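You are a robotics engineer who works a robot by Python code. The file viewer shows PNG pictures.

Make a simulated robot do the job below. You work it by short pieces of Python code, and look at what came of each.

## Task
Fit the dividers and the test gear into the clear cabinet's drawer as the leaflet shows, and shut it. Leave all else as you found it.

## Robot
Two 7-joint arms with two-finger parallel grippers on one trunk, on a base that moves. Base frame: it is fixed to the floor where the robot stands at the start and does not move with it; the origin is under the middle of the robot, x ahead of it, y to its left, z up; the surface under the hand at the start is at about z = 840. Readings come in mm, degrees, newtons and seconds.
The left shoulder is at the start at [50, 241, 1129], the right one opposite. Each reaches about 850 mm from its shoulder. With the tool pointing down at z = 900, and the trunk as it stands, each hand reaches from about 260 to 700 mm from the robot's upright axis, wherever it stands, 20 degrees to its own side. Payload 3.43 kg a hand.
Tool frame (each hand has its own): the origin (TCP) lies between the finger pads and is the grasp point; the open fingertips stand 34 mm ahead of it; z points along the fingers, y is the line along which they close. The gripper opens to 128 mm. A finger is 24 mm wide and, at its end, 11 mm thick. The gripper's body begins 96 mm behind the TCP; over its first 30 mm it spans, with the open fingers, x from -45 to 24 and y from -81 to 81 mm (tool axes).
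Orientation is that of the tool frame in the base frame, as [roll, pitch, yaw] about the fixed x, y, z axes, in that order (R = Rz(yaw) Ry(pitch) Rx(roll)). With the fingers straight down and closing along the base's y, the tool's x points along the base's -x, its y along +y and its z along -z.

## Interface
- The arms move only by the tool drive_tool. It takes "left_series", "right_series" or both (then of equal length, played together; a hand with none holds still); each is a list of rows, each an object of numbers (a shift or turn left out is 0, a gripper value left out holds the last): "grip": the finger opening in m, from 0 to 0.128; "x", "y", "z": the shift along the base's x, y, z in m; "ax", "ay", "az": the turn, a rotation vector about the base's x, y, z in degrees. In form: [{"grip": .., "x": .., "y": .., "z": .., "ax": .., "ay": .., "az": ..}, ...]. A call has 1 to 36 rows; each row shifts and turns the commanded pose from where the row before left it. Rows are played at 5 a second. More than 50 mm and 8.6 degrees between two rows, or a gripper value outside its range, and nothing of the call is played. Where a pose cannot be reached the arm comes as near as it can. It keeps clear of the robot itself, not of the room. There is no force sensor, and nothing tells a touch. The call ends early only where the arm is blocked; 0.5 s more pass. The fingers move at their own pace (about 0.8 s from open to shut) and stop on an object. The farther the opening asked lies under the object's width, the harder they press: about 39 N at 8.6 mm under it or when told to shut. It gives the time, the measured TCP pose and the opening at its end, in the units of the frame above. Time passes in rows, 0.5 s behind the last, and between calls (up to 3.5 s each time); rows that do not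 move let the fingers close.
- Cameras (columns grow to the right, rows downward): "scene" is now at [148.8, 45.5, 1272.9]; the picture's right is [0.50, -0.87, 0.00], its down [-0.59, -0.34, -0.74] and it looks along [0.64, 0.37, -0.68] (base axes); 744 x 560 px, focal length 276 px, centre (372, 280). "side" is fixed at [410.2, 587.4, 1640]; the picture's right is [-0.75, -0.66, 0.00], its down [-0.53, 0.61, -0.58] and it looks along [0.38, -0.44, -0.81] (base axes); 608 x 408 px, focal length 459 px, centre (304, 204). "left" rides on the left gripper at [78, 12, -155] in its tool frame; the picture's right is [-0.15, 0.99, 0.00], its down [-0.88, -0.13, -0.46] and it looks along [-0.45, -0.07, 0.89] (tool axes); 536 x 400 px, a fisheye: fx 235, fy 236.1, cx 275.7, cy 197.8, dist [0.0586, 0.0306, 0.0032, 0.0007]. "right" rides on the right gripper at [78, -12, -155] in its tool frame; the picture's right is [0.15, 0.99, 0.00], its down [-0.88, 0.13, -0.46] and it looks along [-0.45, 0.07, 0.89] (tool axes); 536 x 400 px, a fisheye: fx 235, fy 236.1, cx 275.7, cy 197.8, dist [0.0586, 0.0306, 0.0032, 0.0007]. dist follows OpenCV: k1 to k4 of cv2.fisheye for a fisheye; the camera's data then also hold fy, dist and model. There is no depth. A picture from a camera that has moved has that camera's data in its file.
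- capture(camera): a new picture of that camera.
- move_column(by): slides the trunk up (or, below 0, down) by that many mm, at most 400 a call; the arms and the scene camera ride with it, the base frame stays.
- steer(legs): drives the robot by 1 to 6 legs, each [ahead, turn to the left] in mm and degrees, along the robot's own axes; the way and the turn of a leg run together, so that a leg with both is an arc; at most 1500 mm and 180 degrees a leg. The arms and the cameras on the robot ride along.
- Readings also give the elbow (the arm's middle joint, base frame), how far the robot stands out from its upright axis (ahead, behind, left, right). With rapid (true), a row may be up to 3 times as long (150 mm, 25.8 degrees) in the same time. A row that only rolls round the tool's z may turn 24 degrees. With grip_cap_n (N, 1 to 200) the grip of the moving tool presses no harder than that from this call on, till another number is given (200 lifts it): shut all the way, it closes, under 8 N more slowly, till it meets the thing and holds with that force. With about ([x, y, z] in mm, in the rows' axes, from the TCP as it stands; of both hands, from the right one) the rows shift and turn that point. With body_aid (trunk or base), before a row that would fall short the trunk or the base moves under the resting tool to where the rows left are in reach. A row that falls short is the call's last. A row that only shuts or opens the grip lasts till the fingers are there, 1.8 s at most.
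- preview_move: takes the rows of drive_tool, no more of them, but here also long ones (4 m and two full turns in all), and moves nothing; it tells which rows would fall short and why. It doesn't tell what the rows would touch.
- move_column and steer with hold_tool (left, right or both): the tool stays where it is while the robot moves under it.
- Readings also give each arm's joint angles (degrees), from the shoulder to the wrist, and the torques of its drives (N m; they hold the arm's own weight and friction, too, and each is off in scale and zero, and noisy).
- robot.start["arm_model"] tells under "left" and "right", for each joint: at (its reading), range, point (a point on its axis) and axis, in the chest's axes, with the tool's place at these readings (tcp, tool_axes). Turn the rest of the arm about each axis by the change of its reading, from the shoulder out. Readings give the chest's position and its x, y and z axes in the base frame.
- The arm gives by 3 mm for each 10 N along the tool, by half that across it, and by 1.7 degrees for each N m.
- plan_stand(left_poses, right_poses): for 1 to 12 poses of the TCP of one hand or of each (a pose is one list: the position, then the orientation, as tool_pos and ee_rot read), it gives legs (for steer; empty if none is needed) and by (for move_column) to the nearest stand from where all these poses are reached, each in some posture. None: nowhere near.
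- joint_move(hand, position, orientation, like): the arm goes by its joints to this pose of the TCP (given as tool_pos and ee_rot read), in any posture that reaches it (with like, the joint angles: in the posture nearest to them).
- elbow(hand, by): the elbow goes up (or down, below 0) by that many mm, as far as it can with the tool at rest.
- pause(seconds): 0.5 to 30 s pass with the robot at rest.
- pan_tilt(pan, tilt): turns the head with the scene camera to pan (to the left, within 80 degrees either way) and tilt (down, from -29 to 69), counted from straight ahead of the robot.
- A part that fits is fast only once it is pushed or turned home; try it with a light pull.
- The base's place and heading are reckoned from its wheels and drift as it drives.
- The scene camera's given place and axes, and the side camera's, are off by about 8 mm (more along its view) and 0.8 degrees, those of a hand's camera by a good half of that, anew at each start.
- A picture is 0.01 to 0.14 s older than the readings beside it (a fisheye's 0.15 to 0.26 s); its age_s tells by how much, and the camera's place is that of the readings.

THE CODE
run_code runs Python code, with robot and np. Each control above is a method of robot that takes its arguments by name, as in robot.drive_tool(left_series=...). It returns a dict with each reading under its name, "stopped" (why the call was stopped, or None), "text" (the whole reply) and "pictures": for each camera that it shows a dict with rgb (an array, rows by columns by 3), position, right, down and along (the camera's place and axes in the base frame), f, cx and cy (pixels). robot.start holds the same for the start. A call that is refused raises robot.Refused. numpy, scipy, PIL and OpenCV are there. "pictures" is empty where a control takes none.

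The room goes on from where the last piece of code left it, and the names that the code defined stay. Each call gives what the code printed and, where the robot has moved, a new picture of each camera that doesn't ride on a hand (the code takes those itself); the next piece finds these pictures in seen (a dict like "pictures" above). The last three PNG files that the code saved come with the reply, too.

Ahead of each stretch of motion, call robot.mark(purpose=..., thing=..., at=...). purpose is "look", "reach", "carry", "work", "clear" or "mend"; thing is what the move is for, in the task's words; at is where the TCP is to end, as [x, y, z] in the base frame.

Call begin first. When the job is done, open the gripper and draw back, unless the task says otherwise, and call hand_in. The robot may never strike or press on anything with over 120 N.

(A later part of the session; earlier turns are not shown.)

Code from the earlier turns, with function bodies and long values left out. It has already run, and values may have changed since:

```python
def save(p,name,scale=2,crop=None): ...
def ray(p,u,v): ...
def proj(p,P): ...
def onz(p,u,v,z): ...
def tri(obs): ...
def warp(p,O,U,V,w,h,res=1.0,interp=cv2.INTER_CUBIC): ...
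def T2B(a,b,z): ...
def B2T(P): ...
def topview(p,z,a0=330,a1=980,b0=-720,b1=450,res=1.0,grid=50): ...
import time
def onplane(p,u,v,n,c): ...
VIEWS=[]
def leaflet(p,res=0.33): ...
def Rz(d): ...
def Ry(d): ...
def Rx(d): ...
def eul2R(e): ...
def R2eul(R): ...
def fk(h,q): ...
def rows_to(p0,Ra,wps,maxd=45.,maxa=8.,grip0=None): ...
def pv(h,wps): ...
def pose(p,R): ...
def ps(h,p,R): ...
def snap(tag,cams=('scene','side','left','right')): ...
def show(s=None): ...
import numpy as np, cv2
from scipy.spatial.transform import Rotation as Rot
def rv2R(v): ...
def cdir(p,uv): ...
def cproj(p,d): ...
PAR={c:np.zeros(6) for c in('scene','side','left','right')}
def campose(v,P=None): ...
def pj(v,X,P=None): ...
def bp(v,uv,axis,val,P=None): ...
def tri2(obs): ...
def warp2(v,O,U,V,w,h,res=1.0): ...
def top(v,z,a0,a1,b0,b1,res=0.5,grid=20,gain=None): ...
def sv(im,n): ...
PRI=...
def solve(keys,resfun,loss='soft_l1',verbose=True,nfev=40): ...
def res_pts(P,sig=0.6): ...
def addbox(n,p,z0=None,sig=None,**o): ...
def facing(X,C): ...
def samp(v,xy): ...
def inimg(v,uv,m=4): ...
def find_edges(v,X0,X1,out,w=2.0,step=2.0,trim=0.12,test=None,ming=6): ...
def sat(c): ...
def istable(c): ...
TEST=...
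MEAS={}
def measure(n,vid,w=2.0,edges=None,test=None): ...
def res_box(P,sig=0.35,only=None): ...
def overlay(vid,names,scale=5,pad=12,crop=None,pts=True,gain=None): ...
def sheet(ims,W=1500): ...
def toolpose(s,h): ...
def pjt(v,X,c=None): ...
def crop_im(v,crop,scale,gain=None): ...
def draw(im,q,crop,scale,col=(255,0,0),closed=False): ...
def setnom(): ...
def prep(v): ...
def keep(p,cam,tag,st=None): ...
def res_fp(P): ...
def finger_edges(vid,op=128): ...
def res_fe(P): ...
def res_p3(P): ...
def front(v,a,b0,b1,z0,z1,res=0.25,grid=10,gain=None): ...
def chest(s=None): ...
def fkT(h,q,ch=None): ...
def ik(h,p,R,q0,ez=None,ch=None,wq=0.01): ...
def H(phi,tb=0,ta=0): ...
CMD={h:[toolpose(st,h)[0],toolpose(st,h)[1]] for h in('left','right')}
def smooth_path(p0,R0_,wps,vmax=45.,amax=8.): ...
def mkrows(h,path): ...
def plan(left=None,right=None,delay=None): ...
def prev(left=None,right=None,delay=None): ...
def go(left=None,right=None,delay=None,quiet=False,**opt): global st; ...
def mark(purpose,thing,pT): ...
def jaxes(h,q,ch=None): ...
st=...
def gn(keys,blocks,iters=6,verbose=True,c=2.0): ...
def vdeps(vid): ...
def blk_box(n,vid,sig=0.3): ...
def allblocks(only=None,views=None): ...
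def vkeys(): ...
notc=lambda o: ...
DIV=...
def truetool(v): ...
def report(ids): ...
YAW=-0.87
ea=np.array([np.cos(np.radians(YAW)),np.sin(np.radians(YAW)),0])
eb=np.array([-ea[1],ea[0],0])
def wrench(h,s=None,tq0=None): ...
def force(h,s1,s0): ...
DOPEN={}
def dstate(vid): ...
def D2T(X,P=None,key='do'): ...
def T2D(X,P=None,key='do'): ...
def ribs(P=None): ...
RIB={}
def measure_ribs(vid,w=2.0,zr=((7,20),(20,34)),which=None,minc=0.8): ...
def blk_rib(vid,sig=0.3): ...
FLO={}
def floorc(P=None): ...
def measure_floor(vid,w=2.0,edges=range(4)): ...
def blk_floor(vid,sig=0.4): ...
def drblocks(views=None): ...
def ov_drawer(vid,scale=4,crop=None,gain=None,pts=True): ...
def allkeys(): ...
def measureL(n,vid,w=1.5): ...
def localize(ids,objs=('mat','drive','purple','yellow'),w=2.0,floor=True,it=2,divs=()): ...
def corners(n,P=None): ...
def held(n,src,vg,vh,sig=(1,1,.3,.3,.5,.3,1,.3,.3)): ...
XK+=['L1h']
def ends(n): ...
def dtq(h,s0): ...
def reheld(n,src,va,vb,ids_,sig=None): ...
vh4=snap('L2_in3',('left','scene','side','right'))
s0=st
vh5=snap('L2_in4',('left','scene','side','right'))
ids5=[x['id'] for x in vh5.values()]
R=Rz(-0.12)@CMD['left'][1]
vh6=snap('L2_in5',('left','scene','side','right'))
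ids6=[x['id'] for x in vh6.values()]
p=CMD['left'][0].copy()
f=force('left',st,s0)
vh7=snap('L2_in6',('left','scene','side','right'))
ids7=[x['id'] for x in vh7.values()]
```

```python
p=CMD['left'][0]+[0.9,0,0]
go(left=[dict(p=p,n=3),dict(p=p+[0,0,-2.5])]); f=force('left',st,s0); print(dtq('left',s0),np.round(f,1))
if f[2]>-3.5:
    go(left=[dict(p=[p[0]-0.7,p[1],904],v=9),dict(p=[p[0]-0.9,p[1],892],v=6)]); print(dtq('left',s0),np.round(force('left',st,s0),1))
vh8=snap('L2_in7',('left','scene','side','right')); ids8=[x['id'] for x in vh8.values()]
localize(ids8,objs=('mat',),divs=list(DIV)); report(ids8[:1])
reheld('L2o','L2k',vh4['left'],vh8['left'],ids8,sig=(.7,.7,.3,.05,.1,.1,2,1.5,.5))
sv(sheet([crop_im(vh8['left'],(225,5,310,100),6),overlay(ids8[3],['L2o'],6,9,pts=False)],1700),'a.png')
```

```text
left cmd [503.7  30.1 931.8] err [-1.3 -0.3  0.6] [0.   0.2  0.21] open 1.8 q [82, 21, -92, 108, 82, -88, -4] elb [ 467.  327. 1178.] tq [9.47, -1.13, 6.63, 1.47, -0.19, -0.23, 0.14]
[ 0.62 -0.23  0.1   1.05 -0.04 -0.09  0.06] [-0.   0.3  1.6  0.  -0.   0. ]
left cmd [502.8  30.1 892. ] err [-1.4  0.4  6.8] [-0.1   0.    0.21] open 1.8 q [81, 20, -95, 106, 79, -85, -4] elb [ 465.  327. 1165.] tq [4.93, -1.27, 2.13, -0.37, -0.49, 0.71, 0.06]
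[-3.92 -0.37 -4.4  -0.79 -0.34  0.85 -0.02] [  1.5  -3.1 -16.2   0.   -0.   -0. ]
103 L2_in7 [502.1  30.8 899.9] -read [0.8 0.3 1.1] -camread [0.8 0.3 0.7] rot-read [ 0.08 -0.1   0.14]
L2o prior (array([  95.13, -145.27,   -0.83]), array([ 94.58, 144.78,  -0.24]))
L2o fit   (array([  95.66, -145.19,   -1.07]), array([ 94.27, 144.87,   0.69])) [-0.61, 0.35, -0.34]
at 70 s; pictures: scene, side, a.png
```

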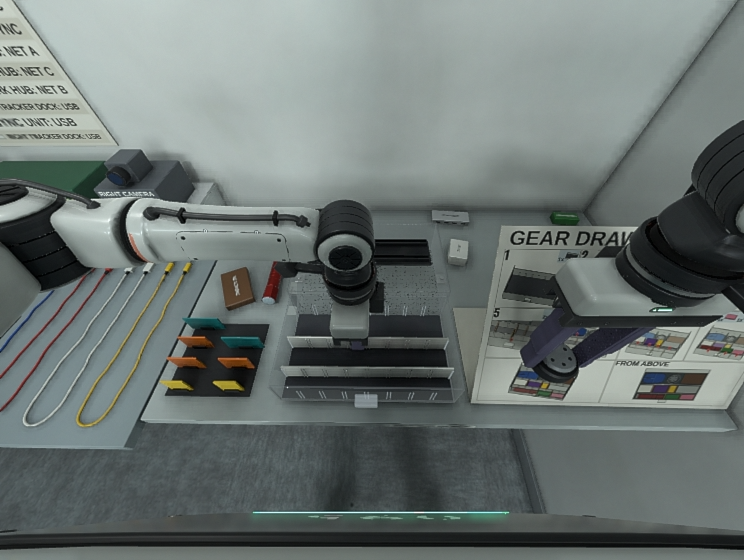

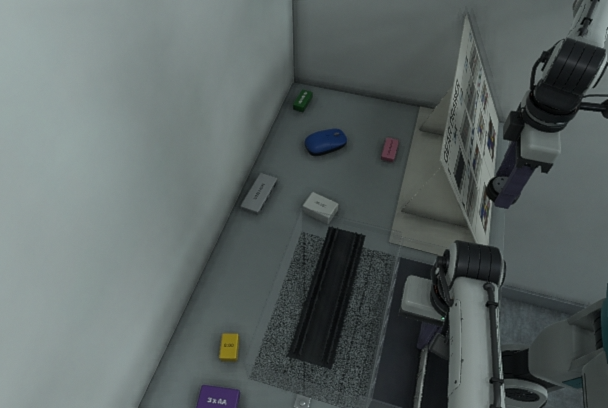

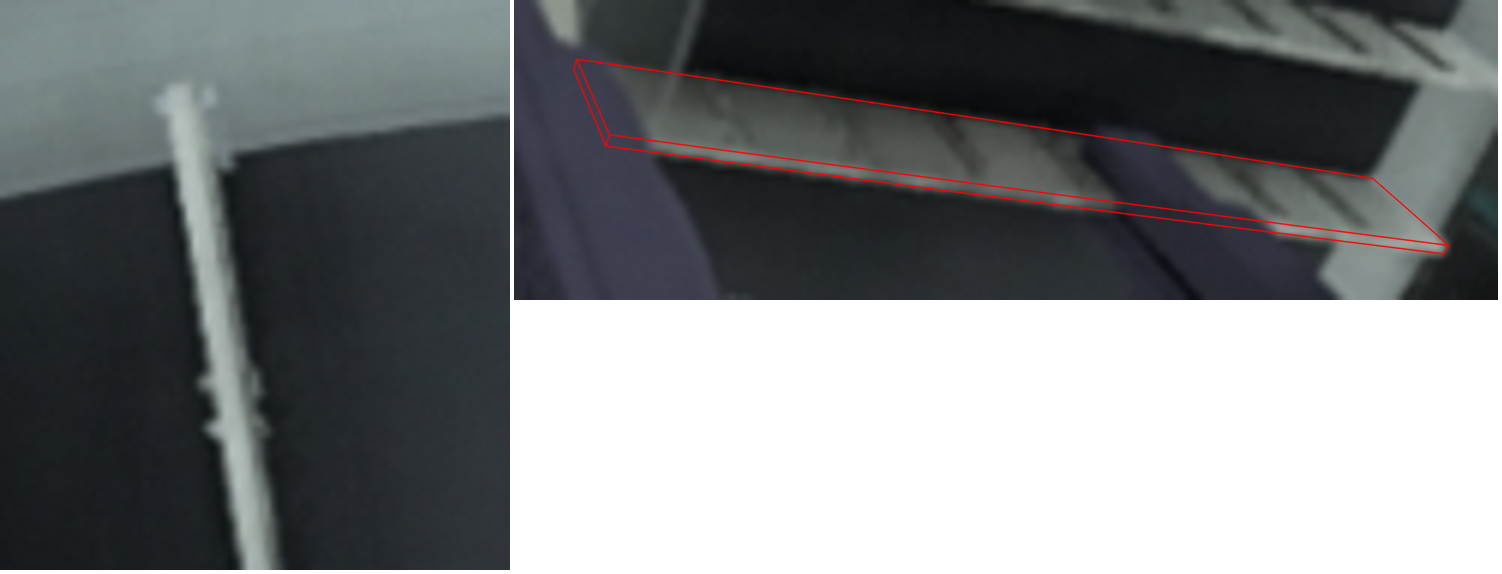

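```python
for n in('L2h','L2i','L2j','L2k','L2l','L2m','L2n','L2o'):
    for k in [k for k in MEAS if k[0]==n]: del MEAS[k]
CAL=[i for i in range(len(VIEWS))]
t0=time.time(); gn(allkeys(),allblocks()+drblocks(),iters=3,verbose=['left','right','scene','zt','zd','dr','dg','do']+list(DIV)); print(time.time()-t0)
p=CMD['left'][0].copy()
mark('clear','second long divider',[p[0],p[1],950])
go(left=[dict(p=[p[0],p[1],897.5]),dict(g=18)])
def pickdiv(n,name,via):
    c=PAR[n]; pk=np.array([c[0],c[1]-0.4,894.]); Rp=H(-90+YAW)
    mark('reach',name,pk)
    go(left=via+[dict(p=pk+[0,0,48],R=Rp,r=8),dict(p=pk+[0,0,22],v=26),dict(p=pk,v=9),dict(g=0)])
    vg=snap(n+'_grip',('left','scene','right')); i=vg['left']['id']
    localize([x['id'] for x in vg.values()],objs=('mat',),divs=[d for d in LEFT if d!=n]); report([i]); print('opening',st['left_opening'])
    return vg
LEFT=list(DIV)
vg=pickdiv('T1','first teal divider',[dict(p=[p[0],p[1],945],r=8),dict(p=[504,90,965],r=10),dict(p=[507,215,962],r=10)])
sv(sheet([overlay(vg['left']['id'],LEFT,3,crop=(100,60,480,290),pts=False),crop_im(vg['scene'],(255,290,485,420),5)],1700),'a.png')
```

```text
scene [-1.16, 1.89, 7.16, 0.03, -0.41, 0.4] +- [0.44, 0.44, 0.38, 0.04, 0.05, 0.04]
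left [-4.06, -1.08, -2.8, -0.13, -0.26, 0.03] +- [0.17, 0.21, 0.26, 0.04, 0.04, 0.04]
right [3.19, -1.96, -4.37, -0.24, -0.11, 0.12] +- [0.19, 0.25, 0.27, 0.05, 0.04, 0.04]
zt [838.07] +- [0.36]
zd [843.88] +- [0.38]
T1 [506.14, 245.27, -1.0, 3.45, 68.51, 37.12] +- [0.27, 0.27, 0.1, 0.1, 0.2, 0.2]
T2 [547.54, 334.51, -1.52, 3.5, 67.99, 35.26] +- [0.33, 0.35, 0.12, 0.12, 0.28, 0.21]
O1 [466.23, 246.1, -1.08, 3.1, 50.75, 37.73] +- [0.27, 0.27, 0.11, 0.09, 0.21, 0.21]
O2 [467.76, 336.16, -1.56, 3.24, 49.8, 36.47] +- [0.33, 0.35, 0.14, 0.12, 0.39, 0.31]
O3 [507.66, 335.39, -1.08, 3.34, 49.24, 35.87] +- [0.33, 0.35, 0.15, 0.12, 0.3, 0.25]
Y1 [426.61, 247.45, -0.72, 2.48, 37.48, 37.78] +- [0.27, 0.28, 0.14, 0.09, 0.2, 0.24]
Y2 [428.06, 337.34, -1.48, 2.03, 38.96, 38.07] +- [0.33, 0.39, 0.2, 0.14, 0.53, 0.43]
dr [582.84, 9.7, -0.84, 847.22] +- [0.47, 0.19, 0.04, 0.33]
dg [166.08, 290.6, 36.38, 2.75, 0.99, 39.47, 94.64] +- [0.86, 0.88, 0.03, 0.3, 0.43, 0.43, 0.44]
do [175.11] +- [0.14]
11.70732045173645
left cmd [502.8  30.1 897.5] err [-2.9  1.   0. ] [-0.   -0.    0.21] open 17.7 q [80, 20, -95, 107, 79, -85, -4] elb [ 467.  326. 1167.] tq [8.6, -1.26, 6.54, 1.12, -0.18, -0.05, 0.13]
left cmd [506.1 244.9 894. ] err [-0.3 -0.1  0.9] [-0.   -0.   -0.03] open 1.9 q [77, 59, -92, 119, 77, -81, -30] elb [ 345.  492. 1182.] tq [6.63, 0.85, 5.95, 2.07, 0.01, -0.23, 0.17]
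107 T1_grip [505.5 244.7 894.3] -read [-0.3 -0.1 -0.6] -camread [0.5 0.  0.5] rot-read [-0.06 -0.26  0.08]
opening 1.9
at 75 s; pictures: scene, side, a.png
```

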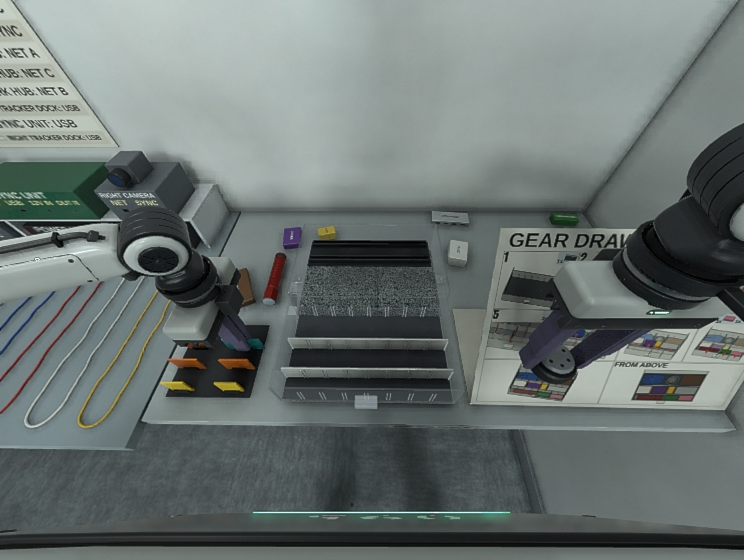

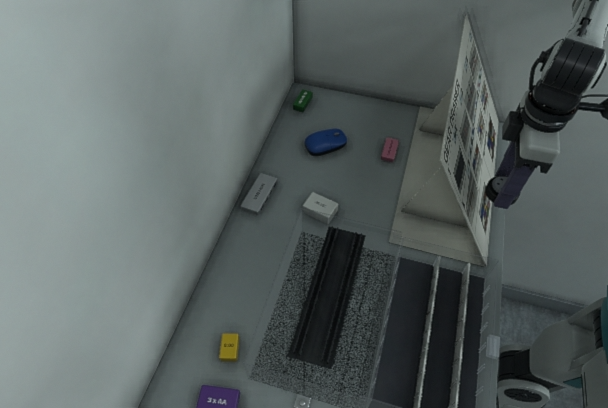

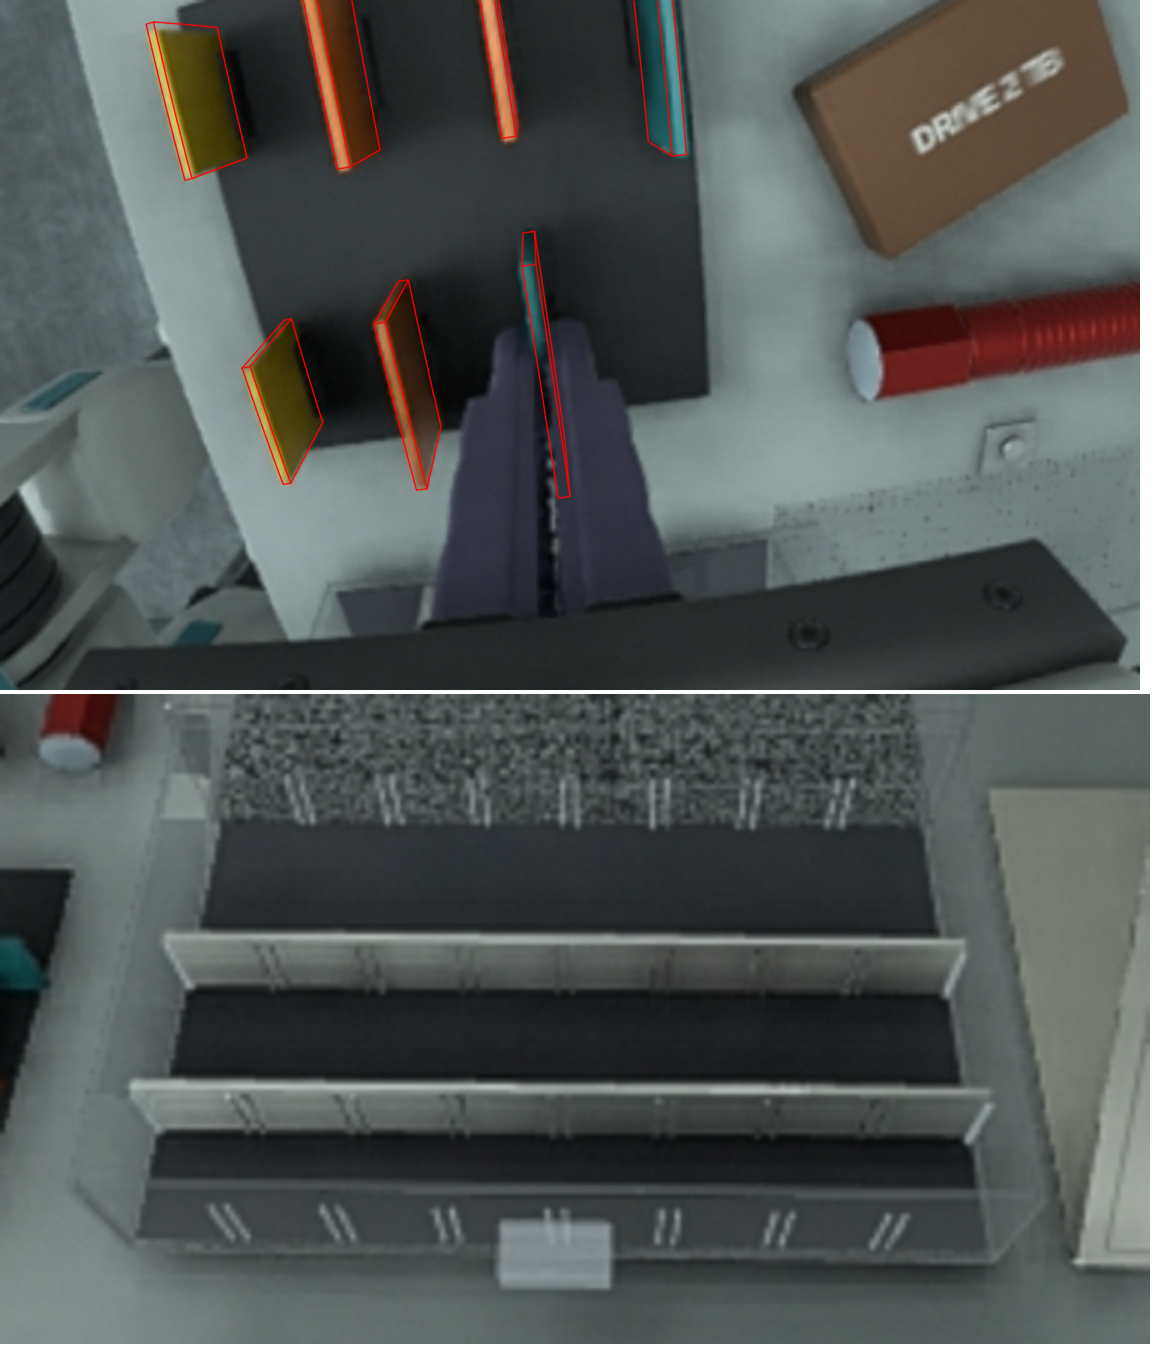

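```python
def inhand(n,v):
    p,R=truetool(v); q=PAR[n]; Q=Rz(q[2])@(rv2R(np.radians([q[7],q[8],0])) if len(q)>6 else np.eye(3))
    return R.T@(corners(n).mean(0)-p),R.T@Q
for n,i in(('L1h',39),):
    c,Q=inhand(n,VIEWS[i]); print(n,np.round(c,2),np.round(Q,4))
c,Q=inhand('T1',vg['left']); print(np.round(c,2),np.round(Q,4))
LEN={'T':68.8,'O':50.8,'Y':37.4}
def rowu(t):
    D,W,pt,s,r,u1,u2=PAR['dg']; return {'T':(u2+1.5+D)/2,'O':(u1+u2)/2,'Y':(u1-1.5)/2}[t]
HELD={}
def sethand(n,vg):
    p,R=truetool(vg['left']); X=corners(n); topc=R.T@(X[4:].mean(0)-p)
    HELD.update(n=n,t=n[0],x=topc[0],ztop=(R.T@(np.r_[X.mean(0)[:2],881.6]-p))[2]); LEFT.remove(n); print(HELD)
def tcp_for(u,w,zb):
    # TCP for the held short divider's bottom centre at drawer (u,w,zb), hand at phi=0
    return D2T([u+HELD['x'],w,zb+40+HELD['ztop']])
sethand('T1',vg)
Rs=H(PAR['dr'][2])
def carrydiv(name,w,du,zb=44.,dw=0.):
    t=HELD['t']; hv=tcp_for(rowu(t)+du,w+dw,zb); p=CMD['left'][0].copy(); HELD['w']=w
    mark('carry',name,tcp_for(rowu(t),w,0))
    a_mid=min(hv[0],525)
    go(left=[dict(p=p+[0,0,14],v=14),dict(p=[p[0],p[1]-8,955],R=H(-82),r=8),dict(p=[(p[0]+a_mid)/2,190,982],R=H(-55),r=8),dict(p=[hv[0]-(4 if t=='T' else -3 if t=='Y' else 0),hv[1]+12,980],R=Rs,r=8),dict(p=hv+[0,0,14],v=14,r=2),dict(p=hv,v=7)])
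carrydiv('first teal divider',36.38,-2.0)
vh=snap('T1_hover',('left','scene','side','right')); ids=[x['id'] for x in vh.values()]
localize(ids,objs=()); report(ids[:1])
sv(ov_drawer(ids[0],3,crop=(40,0,536,290)),'a.png')
sv(sheet([crop_im(vh['left'],(220,90,340,210),7),crop_im(vh['right'],(330,170,470,270),6)],1800),'b.png')
```

```text
L1h [-18.49  -0.11  30.91] [[-0.0022  1.      0.0044]
 [ 1.      0.0022 -0.0038]
 [-0.0038  0.0044 -1.    ]]
[ 0.62  0.45 31.82] [[-0.0032  1.     -0.001 ]
 [ 1.      0.0032  0.0046]
 [ 0.0046 -0.001  -1.    ]]
{'n': 'T1', 't': 'T', 'x': np.float64(0.6048310589762969), 'ztop': np.float64(12.660560696931123)}
left cmd [538.   46.7 943.9] err [-1.  -1.5  0.8] [ 0.    0.1  -0.26] open 1.6 q [85, 23, -90, 102, 85, -89, 79] elb [ 468.  339. 1187.] tq [9.5, -0.59, 6.79, 0.96, -0.15, 0.0, 0.14]
110 T1_hover [536.8  45.7 947.8] -read [-0.2  0.4  3.1] -camread [-1.7  0.3  3.9] rot-read [-0.06  0.03  0.09]
at 78 s; pictures: scene, side, a.png, b.png
```

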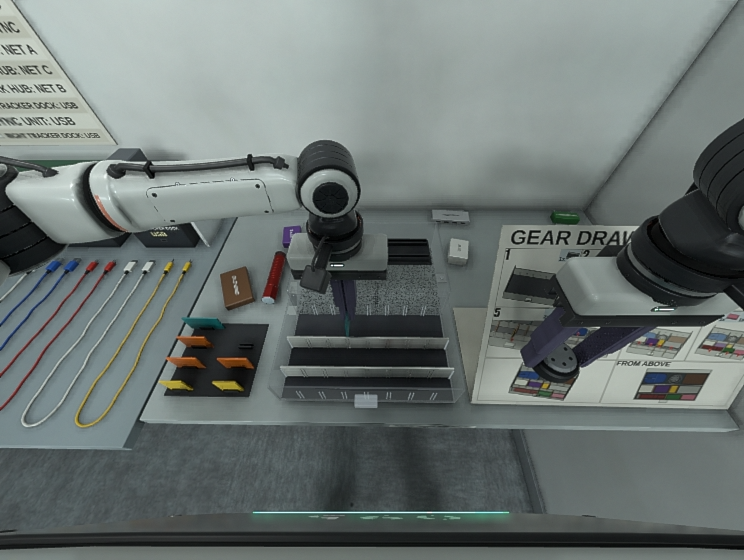

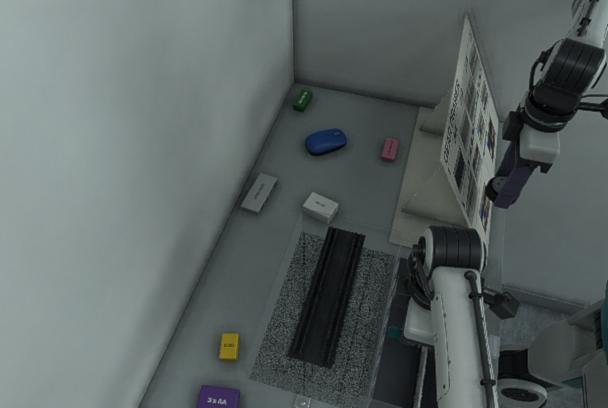

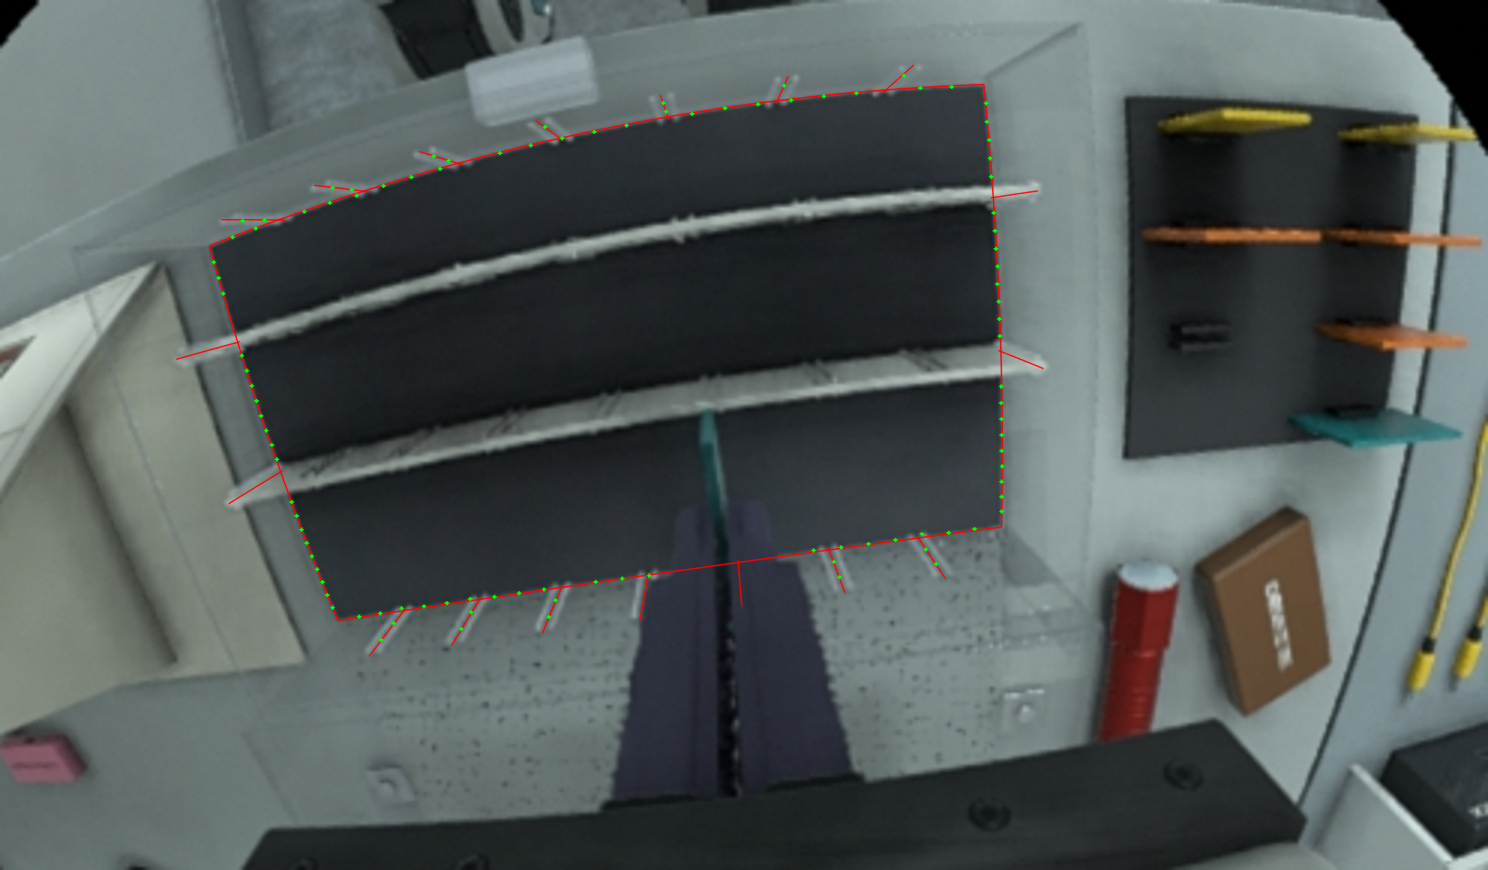

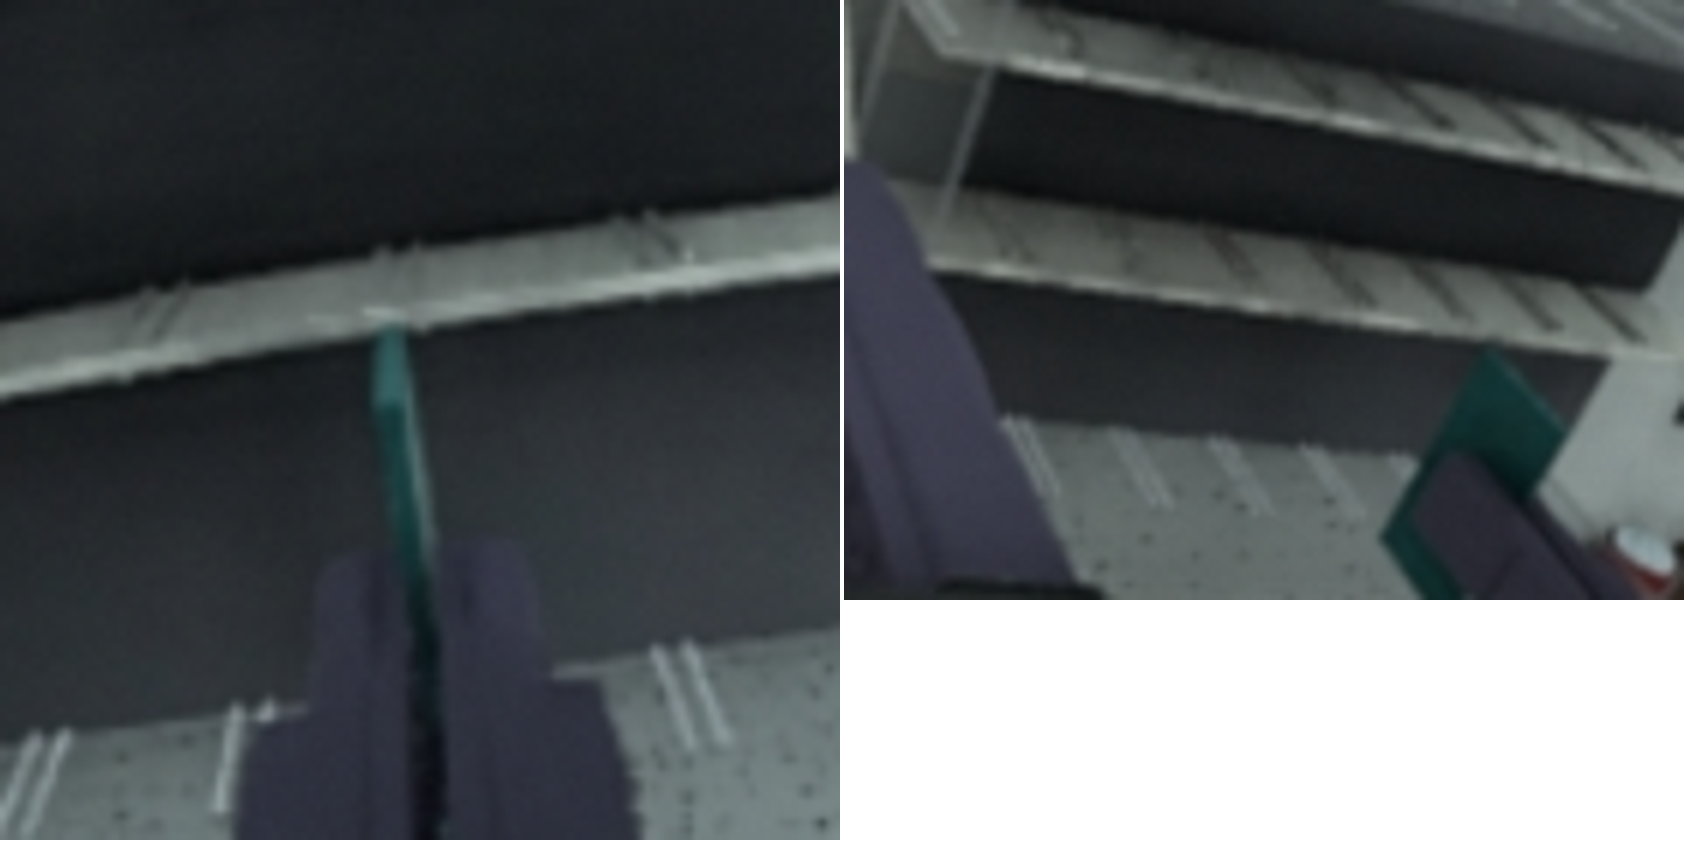

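```python
PAR['ebf']=np.zeros(4); PRI['ebf']=(np.zeros(4),np.full(4,.3)); CI={'scene':0,'side':1,'left':2,'right':3}
def blk_floor(vid,sig=0.4):
    v=VIEWS[vid]; key=dstate(vid); K=np.concatenate([[k]*len(d) for k,uv,d in FLO[vid]]); D=np.concatenate([d for k,uv,d in FLO[vid]]); W=np.concatenate([[1/sig/max(1,(len(d)/5)**.5)]*len(d) for k,uv,d in FLO[vid]])
    def fn(P):
        C,R=campose(v,P); X=(D2T(floorc(P),P,key)-C)@R; nn=np.cross(X[K],X[(K+1)%4]); nn/=np.linalg.norm(nn,axis=1,keepdims=True)
        nn*=np.sign(nn@X.mean(0))[:,None]
        return ((D*nn).sum(1)*v['f']-P['ebf'][CI[v['cam']]])*W
    return (vdeps(vid)+['dr','dg','fi','ebf']+([key] if key else []),fn)
PAR['do2']=PAR['do'].copy(); PRI['do2']=(PAR['do'].copy(),np.array([3.]))
def dstate(vid):
    if vid in DOPEN: return DOPEN[vid]
    return None if vid<=25 else 'do' if vid<103 else DK
DK='do2'
_D2T,_T2D=D2T,T2D
def D2T(X,P=None,key='cur'): return _D2T(X,P,DK if key=='cur' else key)
def T2D(X,P=None,key='cur'): return _T2D(X,P,DK if key=='cur' else key)
XK+=['ebf','do2']
for k in [k for k in MEAS if k[0]=='T1' and k[1]>=107]: del MEAS[k]
for i in (110,111,113):
    measure('mat',i,1.5)
    for n in LEFT: measure(n,i,1.5)
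measure('drive',110,2);measure('drive',107,2)
gn(allkeys(),allblocks()+drblocks(),iters=4,verbose=['left','zt','dr','dg','do','do2','fi','ebf']); report([107,110])
v=VIEWS[110]
sv(sheet([np.ascontiguousarray(warp2(v,D2T([u+10,150,z]),-eb,-ea,300,20,0.17)) for u,z in((39.5,36),(94.6+3,36),(94.6-3,1))],1800),'a.png')
```

```text
left [-4.19, -1.18, -3.0, -0.16, -0.23, 0.04] +- [0.16, 0.2, 0.26, 0.04, 0.04, 0.04]
zt [838.25] +- [0.35]
dr [582.91, 9.78, -0.84, 847.03] +- [0.48, 0.18, 0.04, 0.33]
dg [165.97, 290.4, 36.39, 2.75, 0.93, 39.4, 94.53] +- [0.88, 0.9, 0.03, 0.3, 0.44, 0.44, 0.45]
do [175.11] +- [0.14]
fi [0.13] +- [0.43]
ebf [-0.12, 0.68, -0.16, -0.11] +- [0.07, 0.08, 0.1, 0.07]
do2 [174.76] +- [0.16]
107 T1_grip [505.6 244.7 894.3] -read [-0.2 -0.1 -0.6] -camread [ 0.6 -0.   0.6] rot-read [-0.09 -0.21  0.11]
110 T1_hover [537.2  45.8 947.9] -read [0.2 0.6 3.2] -camread [-1.3  0.4  4. ] rot-read [-0.04 -0.02  0.07]
at 78 s; pictures: a.png
```

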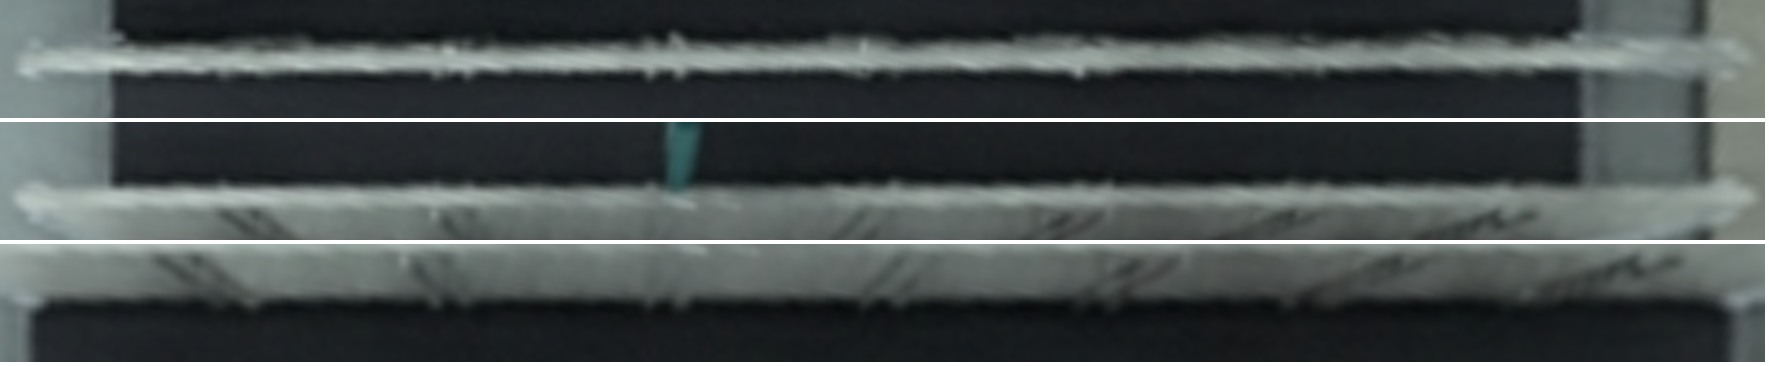

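```python
print([(VIEWS[i]['id'],VIEWS[i].get('age_s')) for i in (39,75,107,110)])
vn=snap('T1_hover_b',('left',)); i=vn['left']['id']
localize([i],objs=('mat','drive'),divs=LEFT); report([110,i]); print(vn['left']['age_s'],vn['left']['position'],VIEWS[110]['position'])
print(np.abs(vn['left']['rgb'].astype(float)-VIEWS[110]['rgb']).mean())
```

```text
[(39, 0.171), (75, 0.17), (107, 0.169), (110, 0.191)]
110 T1_hover [537.2  45.8 947.9] -read [0.2 0.6 3.2] -camread [-1.3  0.4  4. ] rot-read [-0.04 -0.02  0.07]
114 T1_hover_b [537.1  45.9 947.9] -read [0.1 0.6 3.2] -camread [-1.4  0.5  4.1] rot-read [-0.05 -0.03  0.06]
0.191 [ 389.7  254.7 1097.6] [ 389.7  254.7 1097.6]
0.9394325248756219
at 78 s; pictures: none, as the robot has not moved
```

```python
st=robot.pause(seconds=0.5)
vh=snap('T1_hover_c',('left','scene','side','right')); ids=[x['id'] for x in vh.values()]
localize(ids,objs=('mat','drive'),divs=LEFT); report([110,ids[0]]); print(vh['left']['age_s'],np.round(CMD['left'][0],1))
print(np.abs(vh['left']['rgb'].astype(float)-VIEWS[110]['rgb']).mean())
```

```text
110 T1_hover [537.2  45.8 947.9] -read [0.2 0.6 3.2] -camread [-1.3  0.4  4. ] rot-read [-0.04 -0.02  0.07]
115 T1_hover_c [537.1  46.  944. ] -read [-0.4 -0.3 -0.8] -camread [-1.1  0.6 -0.3] rot-read [-0.01 -0.02  0.04]
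0.166 [538.   46.7 943.9]
8.123973880597015
at 79 s; pictures: scene, side
```

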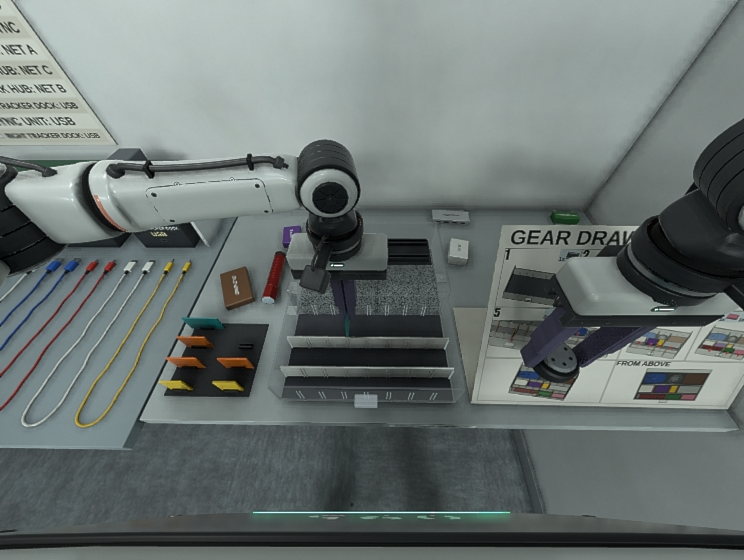

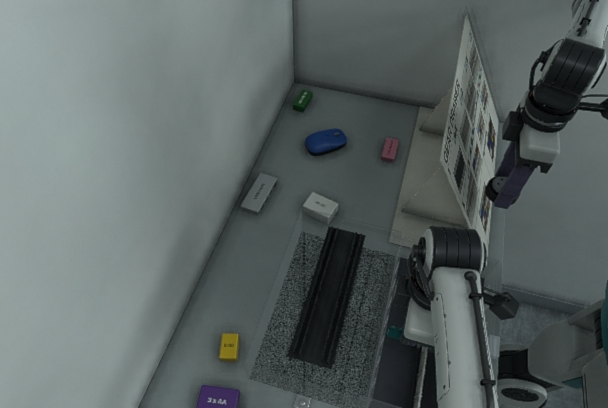

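```python
for i in (14,24,34,39,43,47,59,75,79,83,87,110,114): PRI['v%d'%i]=(np.array([0,0,0,0,0,0.]),np.array([1.5,2.5,3.5,.15,.15,.15]))
for i in (114,): 
    RIB.pop(i);FLO.pop(i)
    for k in [k for k in MEAS if k[1]==i]: del MEAS[k]
for k in [k for k in MEAS if k[0]=='L1h']: del MEAS[k]
gn(allkeys(),allblocks()+drblocks(),iters=4,verbose=['left','zt','dr','dg','do','do2','fi','ebf']); report([107,115])
def notpurple(o): return not(o[2]>o[1]*1.2 and o[0]>o[1]*0.98)
TEST['T']=lambda i,o:i[1]>i[0]*1.3 and i[2]>i[0]*1.2 and o[1]<o[0]*1.3 and notpurple(o)
TEST['O']=lambda i,o:i[0]>i[1]*1.2 and i[0]>i[2]*1.4 and o[0]<o[2]*1.25 and notpurple(o)
TEST['Y']=lambda i,o:i[1]>i[2]*1.35 and i[0]>i[2]*1.35 and i[0]<i[1]*1.25 and o[0]<o[2]*1.3 and notpurple(o)
def heldfit(vh,fit=True,show=False):
    p,R=truetool(vh['left']); t=HELD['t']; Ld=LEN[t]
    c=p+R@np.array([HELD['x'],HELD.get('y',-0.05),HELD['ztop']+20]); Q=R@np.array([[0,1,0],[1,0,0],[0,0,-1.]]); Q=Q@Rz(0.1)
    yaw=np.degrees(np.arctan2(Q[1,0],Q[0,0])); e=Rot.from_matrix(Rz(-yaw)@Q).as_rotvec(degrees=True)
    addbox('hd',[c[0],c[1],yaw,3,Ld,40,c[2]-20,e[0],e[1]],z0=0.,sig=(.5,.2,.15,.2,.2,.2,.5,.3,.2),t=t)
    for k in [k for k in MEAS if k[0]=='hd']: del MEAS[k]
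    e0=ends('hd')
    if fit:
        for it in range(2):
            for v in vh.values():
                if v['cam']!='side': measure('hd',v['id'],1.3)
            gn(['hd'],allblocks(only=['hd']),verbose=False)
    e1=ends('hd'); srt=lambda e:sorted(e,key=lambda x:x[0]); e0,e1=srt(e0),srt(e1)
    if show: im=sheet([overlay(v['id'],['hd'],7,10) for v in vh.values() if v['cam']!='side'],1700); sv(im,'a.png')
    for k in [k for k in MEAS if k[0]=='hd']: del MEAS[k]
    err=lambda e:np.array([(e[0][0]+e[1][0])/2-rowu(t),e[0][1]-HELD['w'],e[1][1]-HELD['w'],(e[0][2]+e[1][2])/2])
    print('du,dw_near,dw_far,z: by hand',np.round(err(e0),2),'fit',np.round(err(e1),2)); return err(e1)
e=heldfit(vh,show=True)
v=vh['left']
sv(sheet([np.ascontiguousarray(warp2(v,D2T([u+8,36.39+10,z]),-eb,-ea,20,16,0.04)) for u,z in((39.5,36),(94.6+3,36),(94.6-3,1))],1800),'b.png')
```

```text
left [-4.16, -1.3, -2.76, -0.18, -0.24, 0.06] +- [0.17, 0.21, 0.27, 0.04, 0.04, 0.04]
zt [838.59] +- [0.36]
dr [583.03, 9.69, -0.86, 847.28] +- [0.48, 0.19, 0.04, 0.35]
dg [165.8, 290.25, 36.38, 2.75, 0.86, 39.32, 94.46] +- [0.88, 0.9, 0.03, 0.3, 0.44, 0.44, 0.45]
do [175.05] +- [0.14]
fi [0.15] +- [0.43]
ebf [-0.15, 0.68, -0.23, -0.15] +- [0.07, 0.08, 0.1, 0.07]
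do2 [174.71] +- [0.15]
107 T1_grip [505.7 244.6 894.8] -read [-0.1 -0.2 -0.1] -camread [ 0.7 -0.1  1.1] rot-read [-0.08 -0.22  0.11]
115 T1_hover_c [537.2  45.9 944.5] -read [-0.3 -0.4 -0.3] -camread [-1.1  0.5  0.2] rot-read [-0.01 -0.02  0.05]
du,dw_near,dw_far,z: by hand [-3.27 -0.99 -1.1  44.59] fit [-3.93 -0.86 -1.1  44.67]
at 79 s; pictures: a.png, b.png
```

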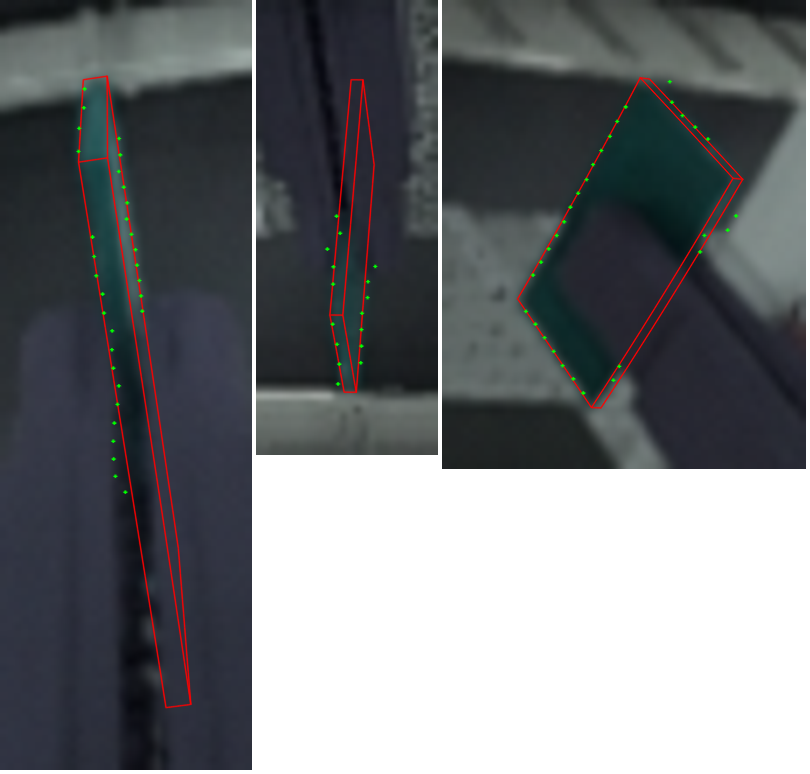

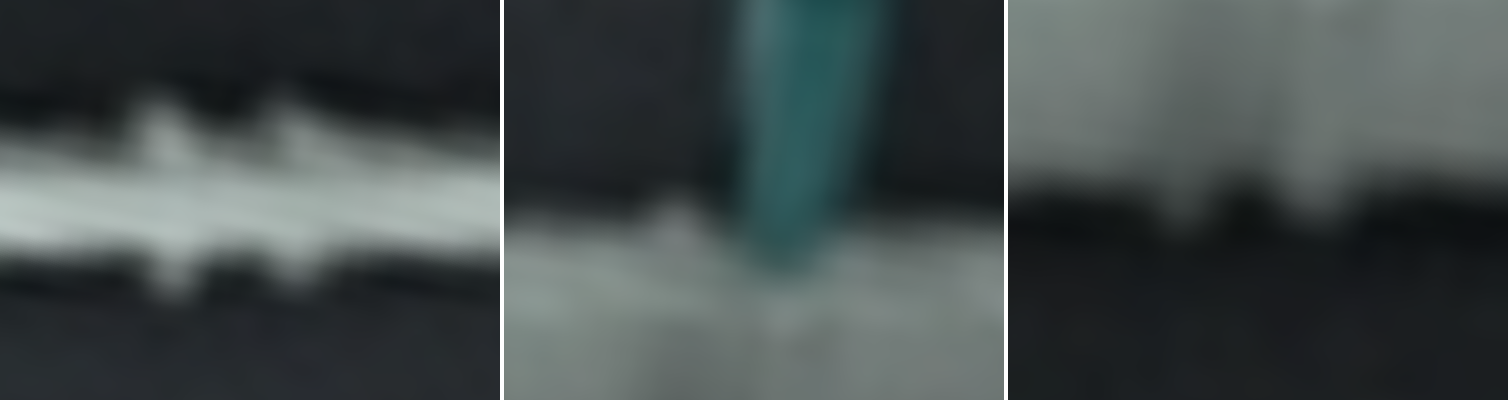

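```python
def moveD(du=0,dw=0,dz=0): return ea*du+eb*dw+np.array([0,0,dz])
def land_slide(name,e,woff,lead=0.9,over=1.2,zl=34.6):
    """e: measured [du,dw_near,dw_far,z]; land lead mm to the right of the slot, slide left through it"""
    global s0
    s0=st; p=CMD['left'][0].copy(); dw=(e[1]+e[2])/2-woff
    mark('work',name+', into its slots',p+moveD(-e[0],-dw,-e[3]))
    pa=p+moveD(-e[0],-dw-lead,0); z=lambda zb:np.array([0,0,zb-e[3]])
    go(left=[dict(p=pa+z(min(e[3],43)),n=2),dict(p=pa+z(zl),n=2),dict(p=pa+z(zl-0.8)+moveD(0,lead+over),n=4),dict(n=1)])
    f=force('left',st,s0); print('force',np.round(f[:3],1),dtq('left',s0))
    return f,p+moveD(-e[0],-dw,-e[3])
def look(tag,show=False,fit=True):
    vh=snap(tag,('left','scene','right')); ids=[x['id'] for x in vh.values()]
    PRI['v%d'%ids[0]]=(np.zeros(6),np.array([1.2,1.2,1.5,.15,.15,.15]))
    localize(ids,objs=()); report(ids[:1]); return vh,heldfit(vh,fit,show)
e[0]=-3.6
f,home=land_slide('first teal divider',e,0.2)
vh,e2=look('T1_land',show=True)
```

```text
left cmd [541.6  49.1 933. ] err [ 0.4 -1.1  0.6] [-0.2   0.1  -0.46] open 1.6 q [84, 23, -91, 102, 84, -88, 78] elb [ 465.  341. 1185.] tq [9.33, 0.05, 6.74, 0.48, -0.27, -0.49, 0.14]
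force [0.4 1.5 0.1] [-0.39  0.44 -0.03 -0.12 -0.19 -0.38  0.02]
119 T1_land [540.9  47.6 934.3] -read [-1.1 -0.4  0.7] -camread [-0.5 -0.2  0.6] rot-read [0.02 0.09 0.19]
du,dw_near,dw_far,z: by hand [ 0.34  0.73  0.56 34.34] fit [-0.13  0.84  0.71 34.37]
at 81 s; pictures: scene, side, a.png
```

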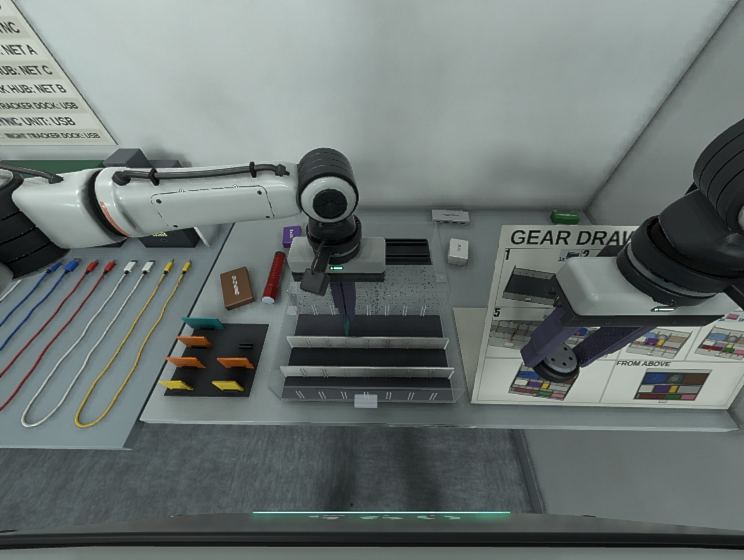

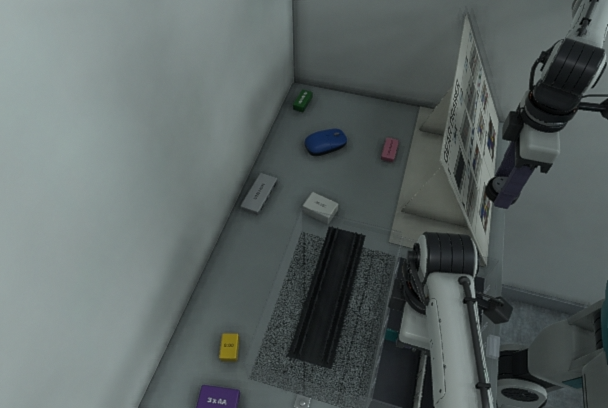

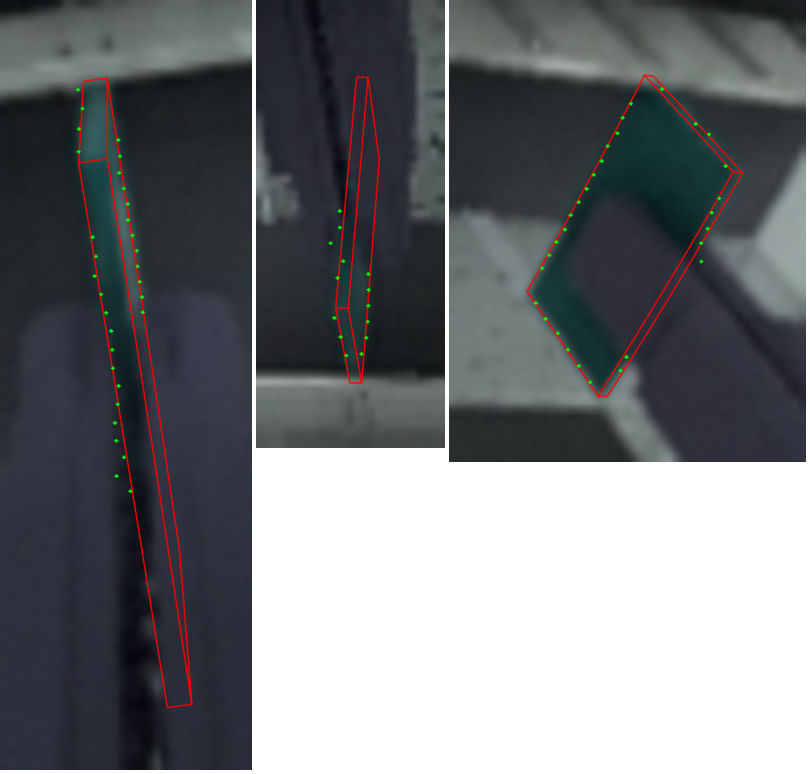

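```python
def push_home(home,dw=0.3):
    p=home+moveD(0,dw,0)
    go(left=[dict(p=p+[0,0,27],n=1),dict(p=p+[0,0,5],v=11),dict(p=p+[0,0,-4.5],v=5),dict(n=1)])
    f=force('left',st,s0); print('force',np.round(f[:3],1)); return f
def letgo(name,g=13):
    p=CMD['left'][0].copy(); mark('clear',name,p+[0,0,55])
    go(left=[dict(p=p+[0,0,4]),dict(g=g)],quiet=True); return CMD['left'][0].copy()
f=push_home(home); vh,e3=look('T1_home',fit=False)
if abs(e3[3])<1.5:
    p=letgo('first teal divider')
    vg=pickdiv('T2','second teal divider',[dict(p=p+[0,0,42],r=8),dict(p=[540,110,968],R=H(-25),g=17,r=10),dict(p=[547,300,962],R=H(-85),r=10)])
    sv(sheet([overlay(vg['left']['id'],LEFT,3,crop=(100,60,480,290),pts=False),crop_im(vg['scene'],(255,290,485,420),5)],1700),'a.png')
```

```text
left cmd [541.6  48.2 894.7] err [-1.5 -1.1  6.5] [ 0.    0.2  -0.06] open 1.7 q [80, 22, -93, 100, 80, -85, 78] elb [ 465.  336. 1165.] tq [6.44, -0.97, 3.65, 0.16, -0.34, 0.28, 0.21]
force [  1.2  -1.3 -10.8]
122 T1_home [540.1  47.2 900.3] -read [-0.   0.1 -0.9] -camread [-0.1 -0.7  0.5] rot-read [-0.01 -0.03 -0.11]
du,dw_near,dw_far,z: by hand [-0.43  0.47  0.41  0.41] fit [-0.43  0.47  0.41  0.41]
left cmd [547.7 334.  894. ] err [-1.4 -1.2 -0.2] [-0.3   0.    0.07] open 1.7 q [79, 66, -93, 107, 82, -79, -50] elb [ 312.  515. 1192.] tq [6.84, 0.56, 6.3, 1.26, -0.01, -0.25, 0.13]
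125 T2_grip [547.3 333.  894.5] -read [1.1 0.1 0.7] -camread [ 0.6 -0.9 -0.2] rot-read [ 0.14 -0.03 -0.13]
opening 1.7
at 88 s; pictures: scene, side, a.png
```

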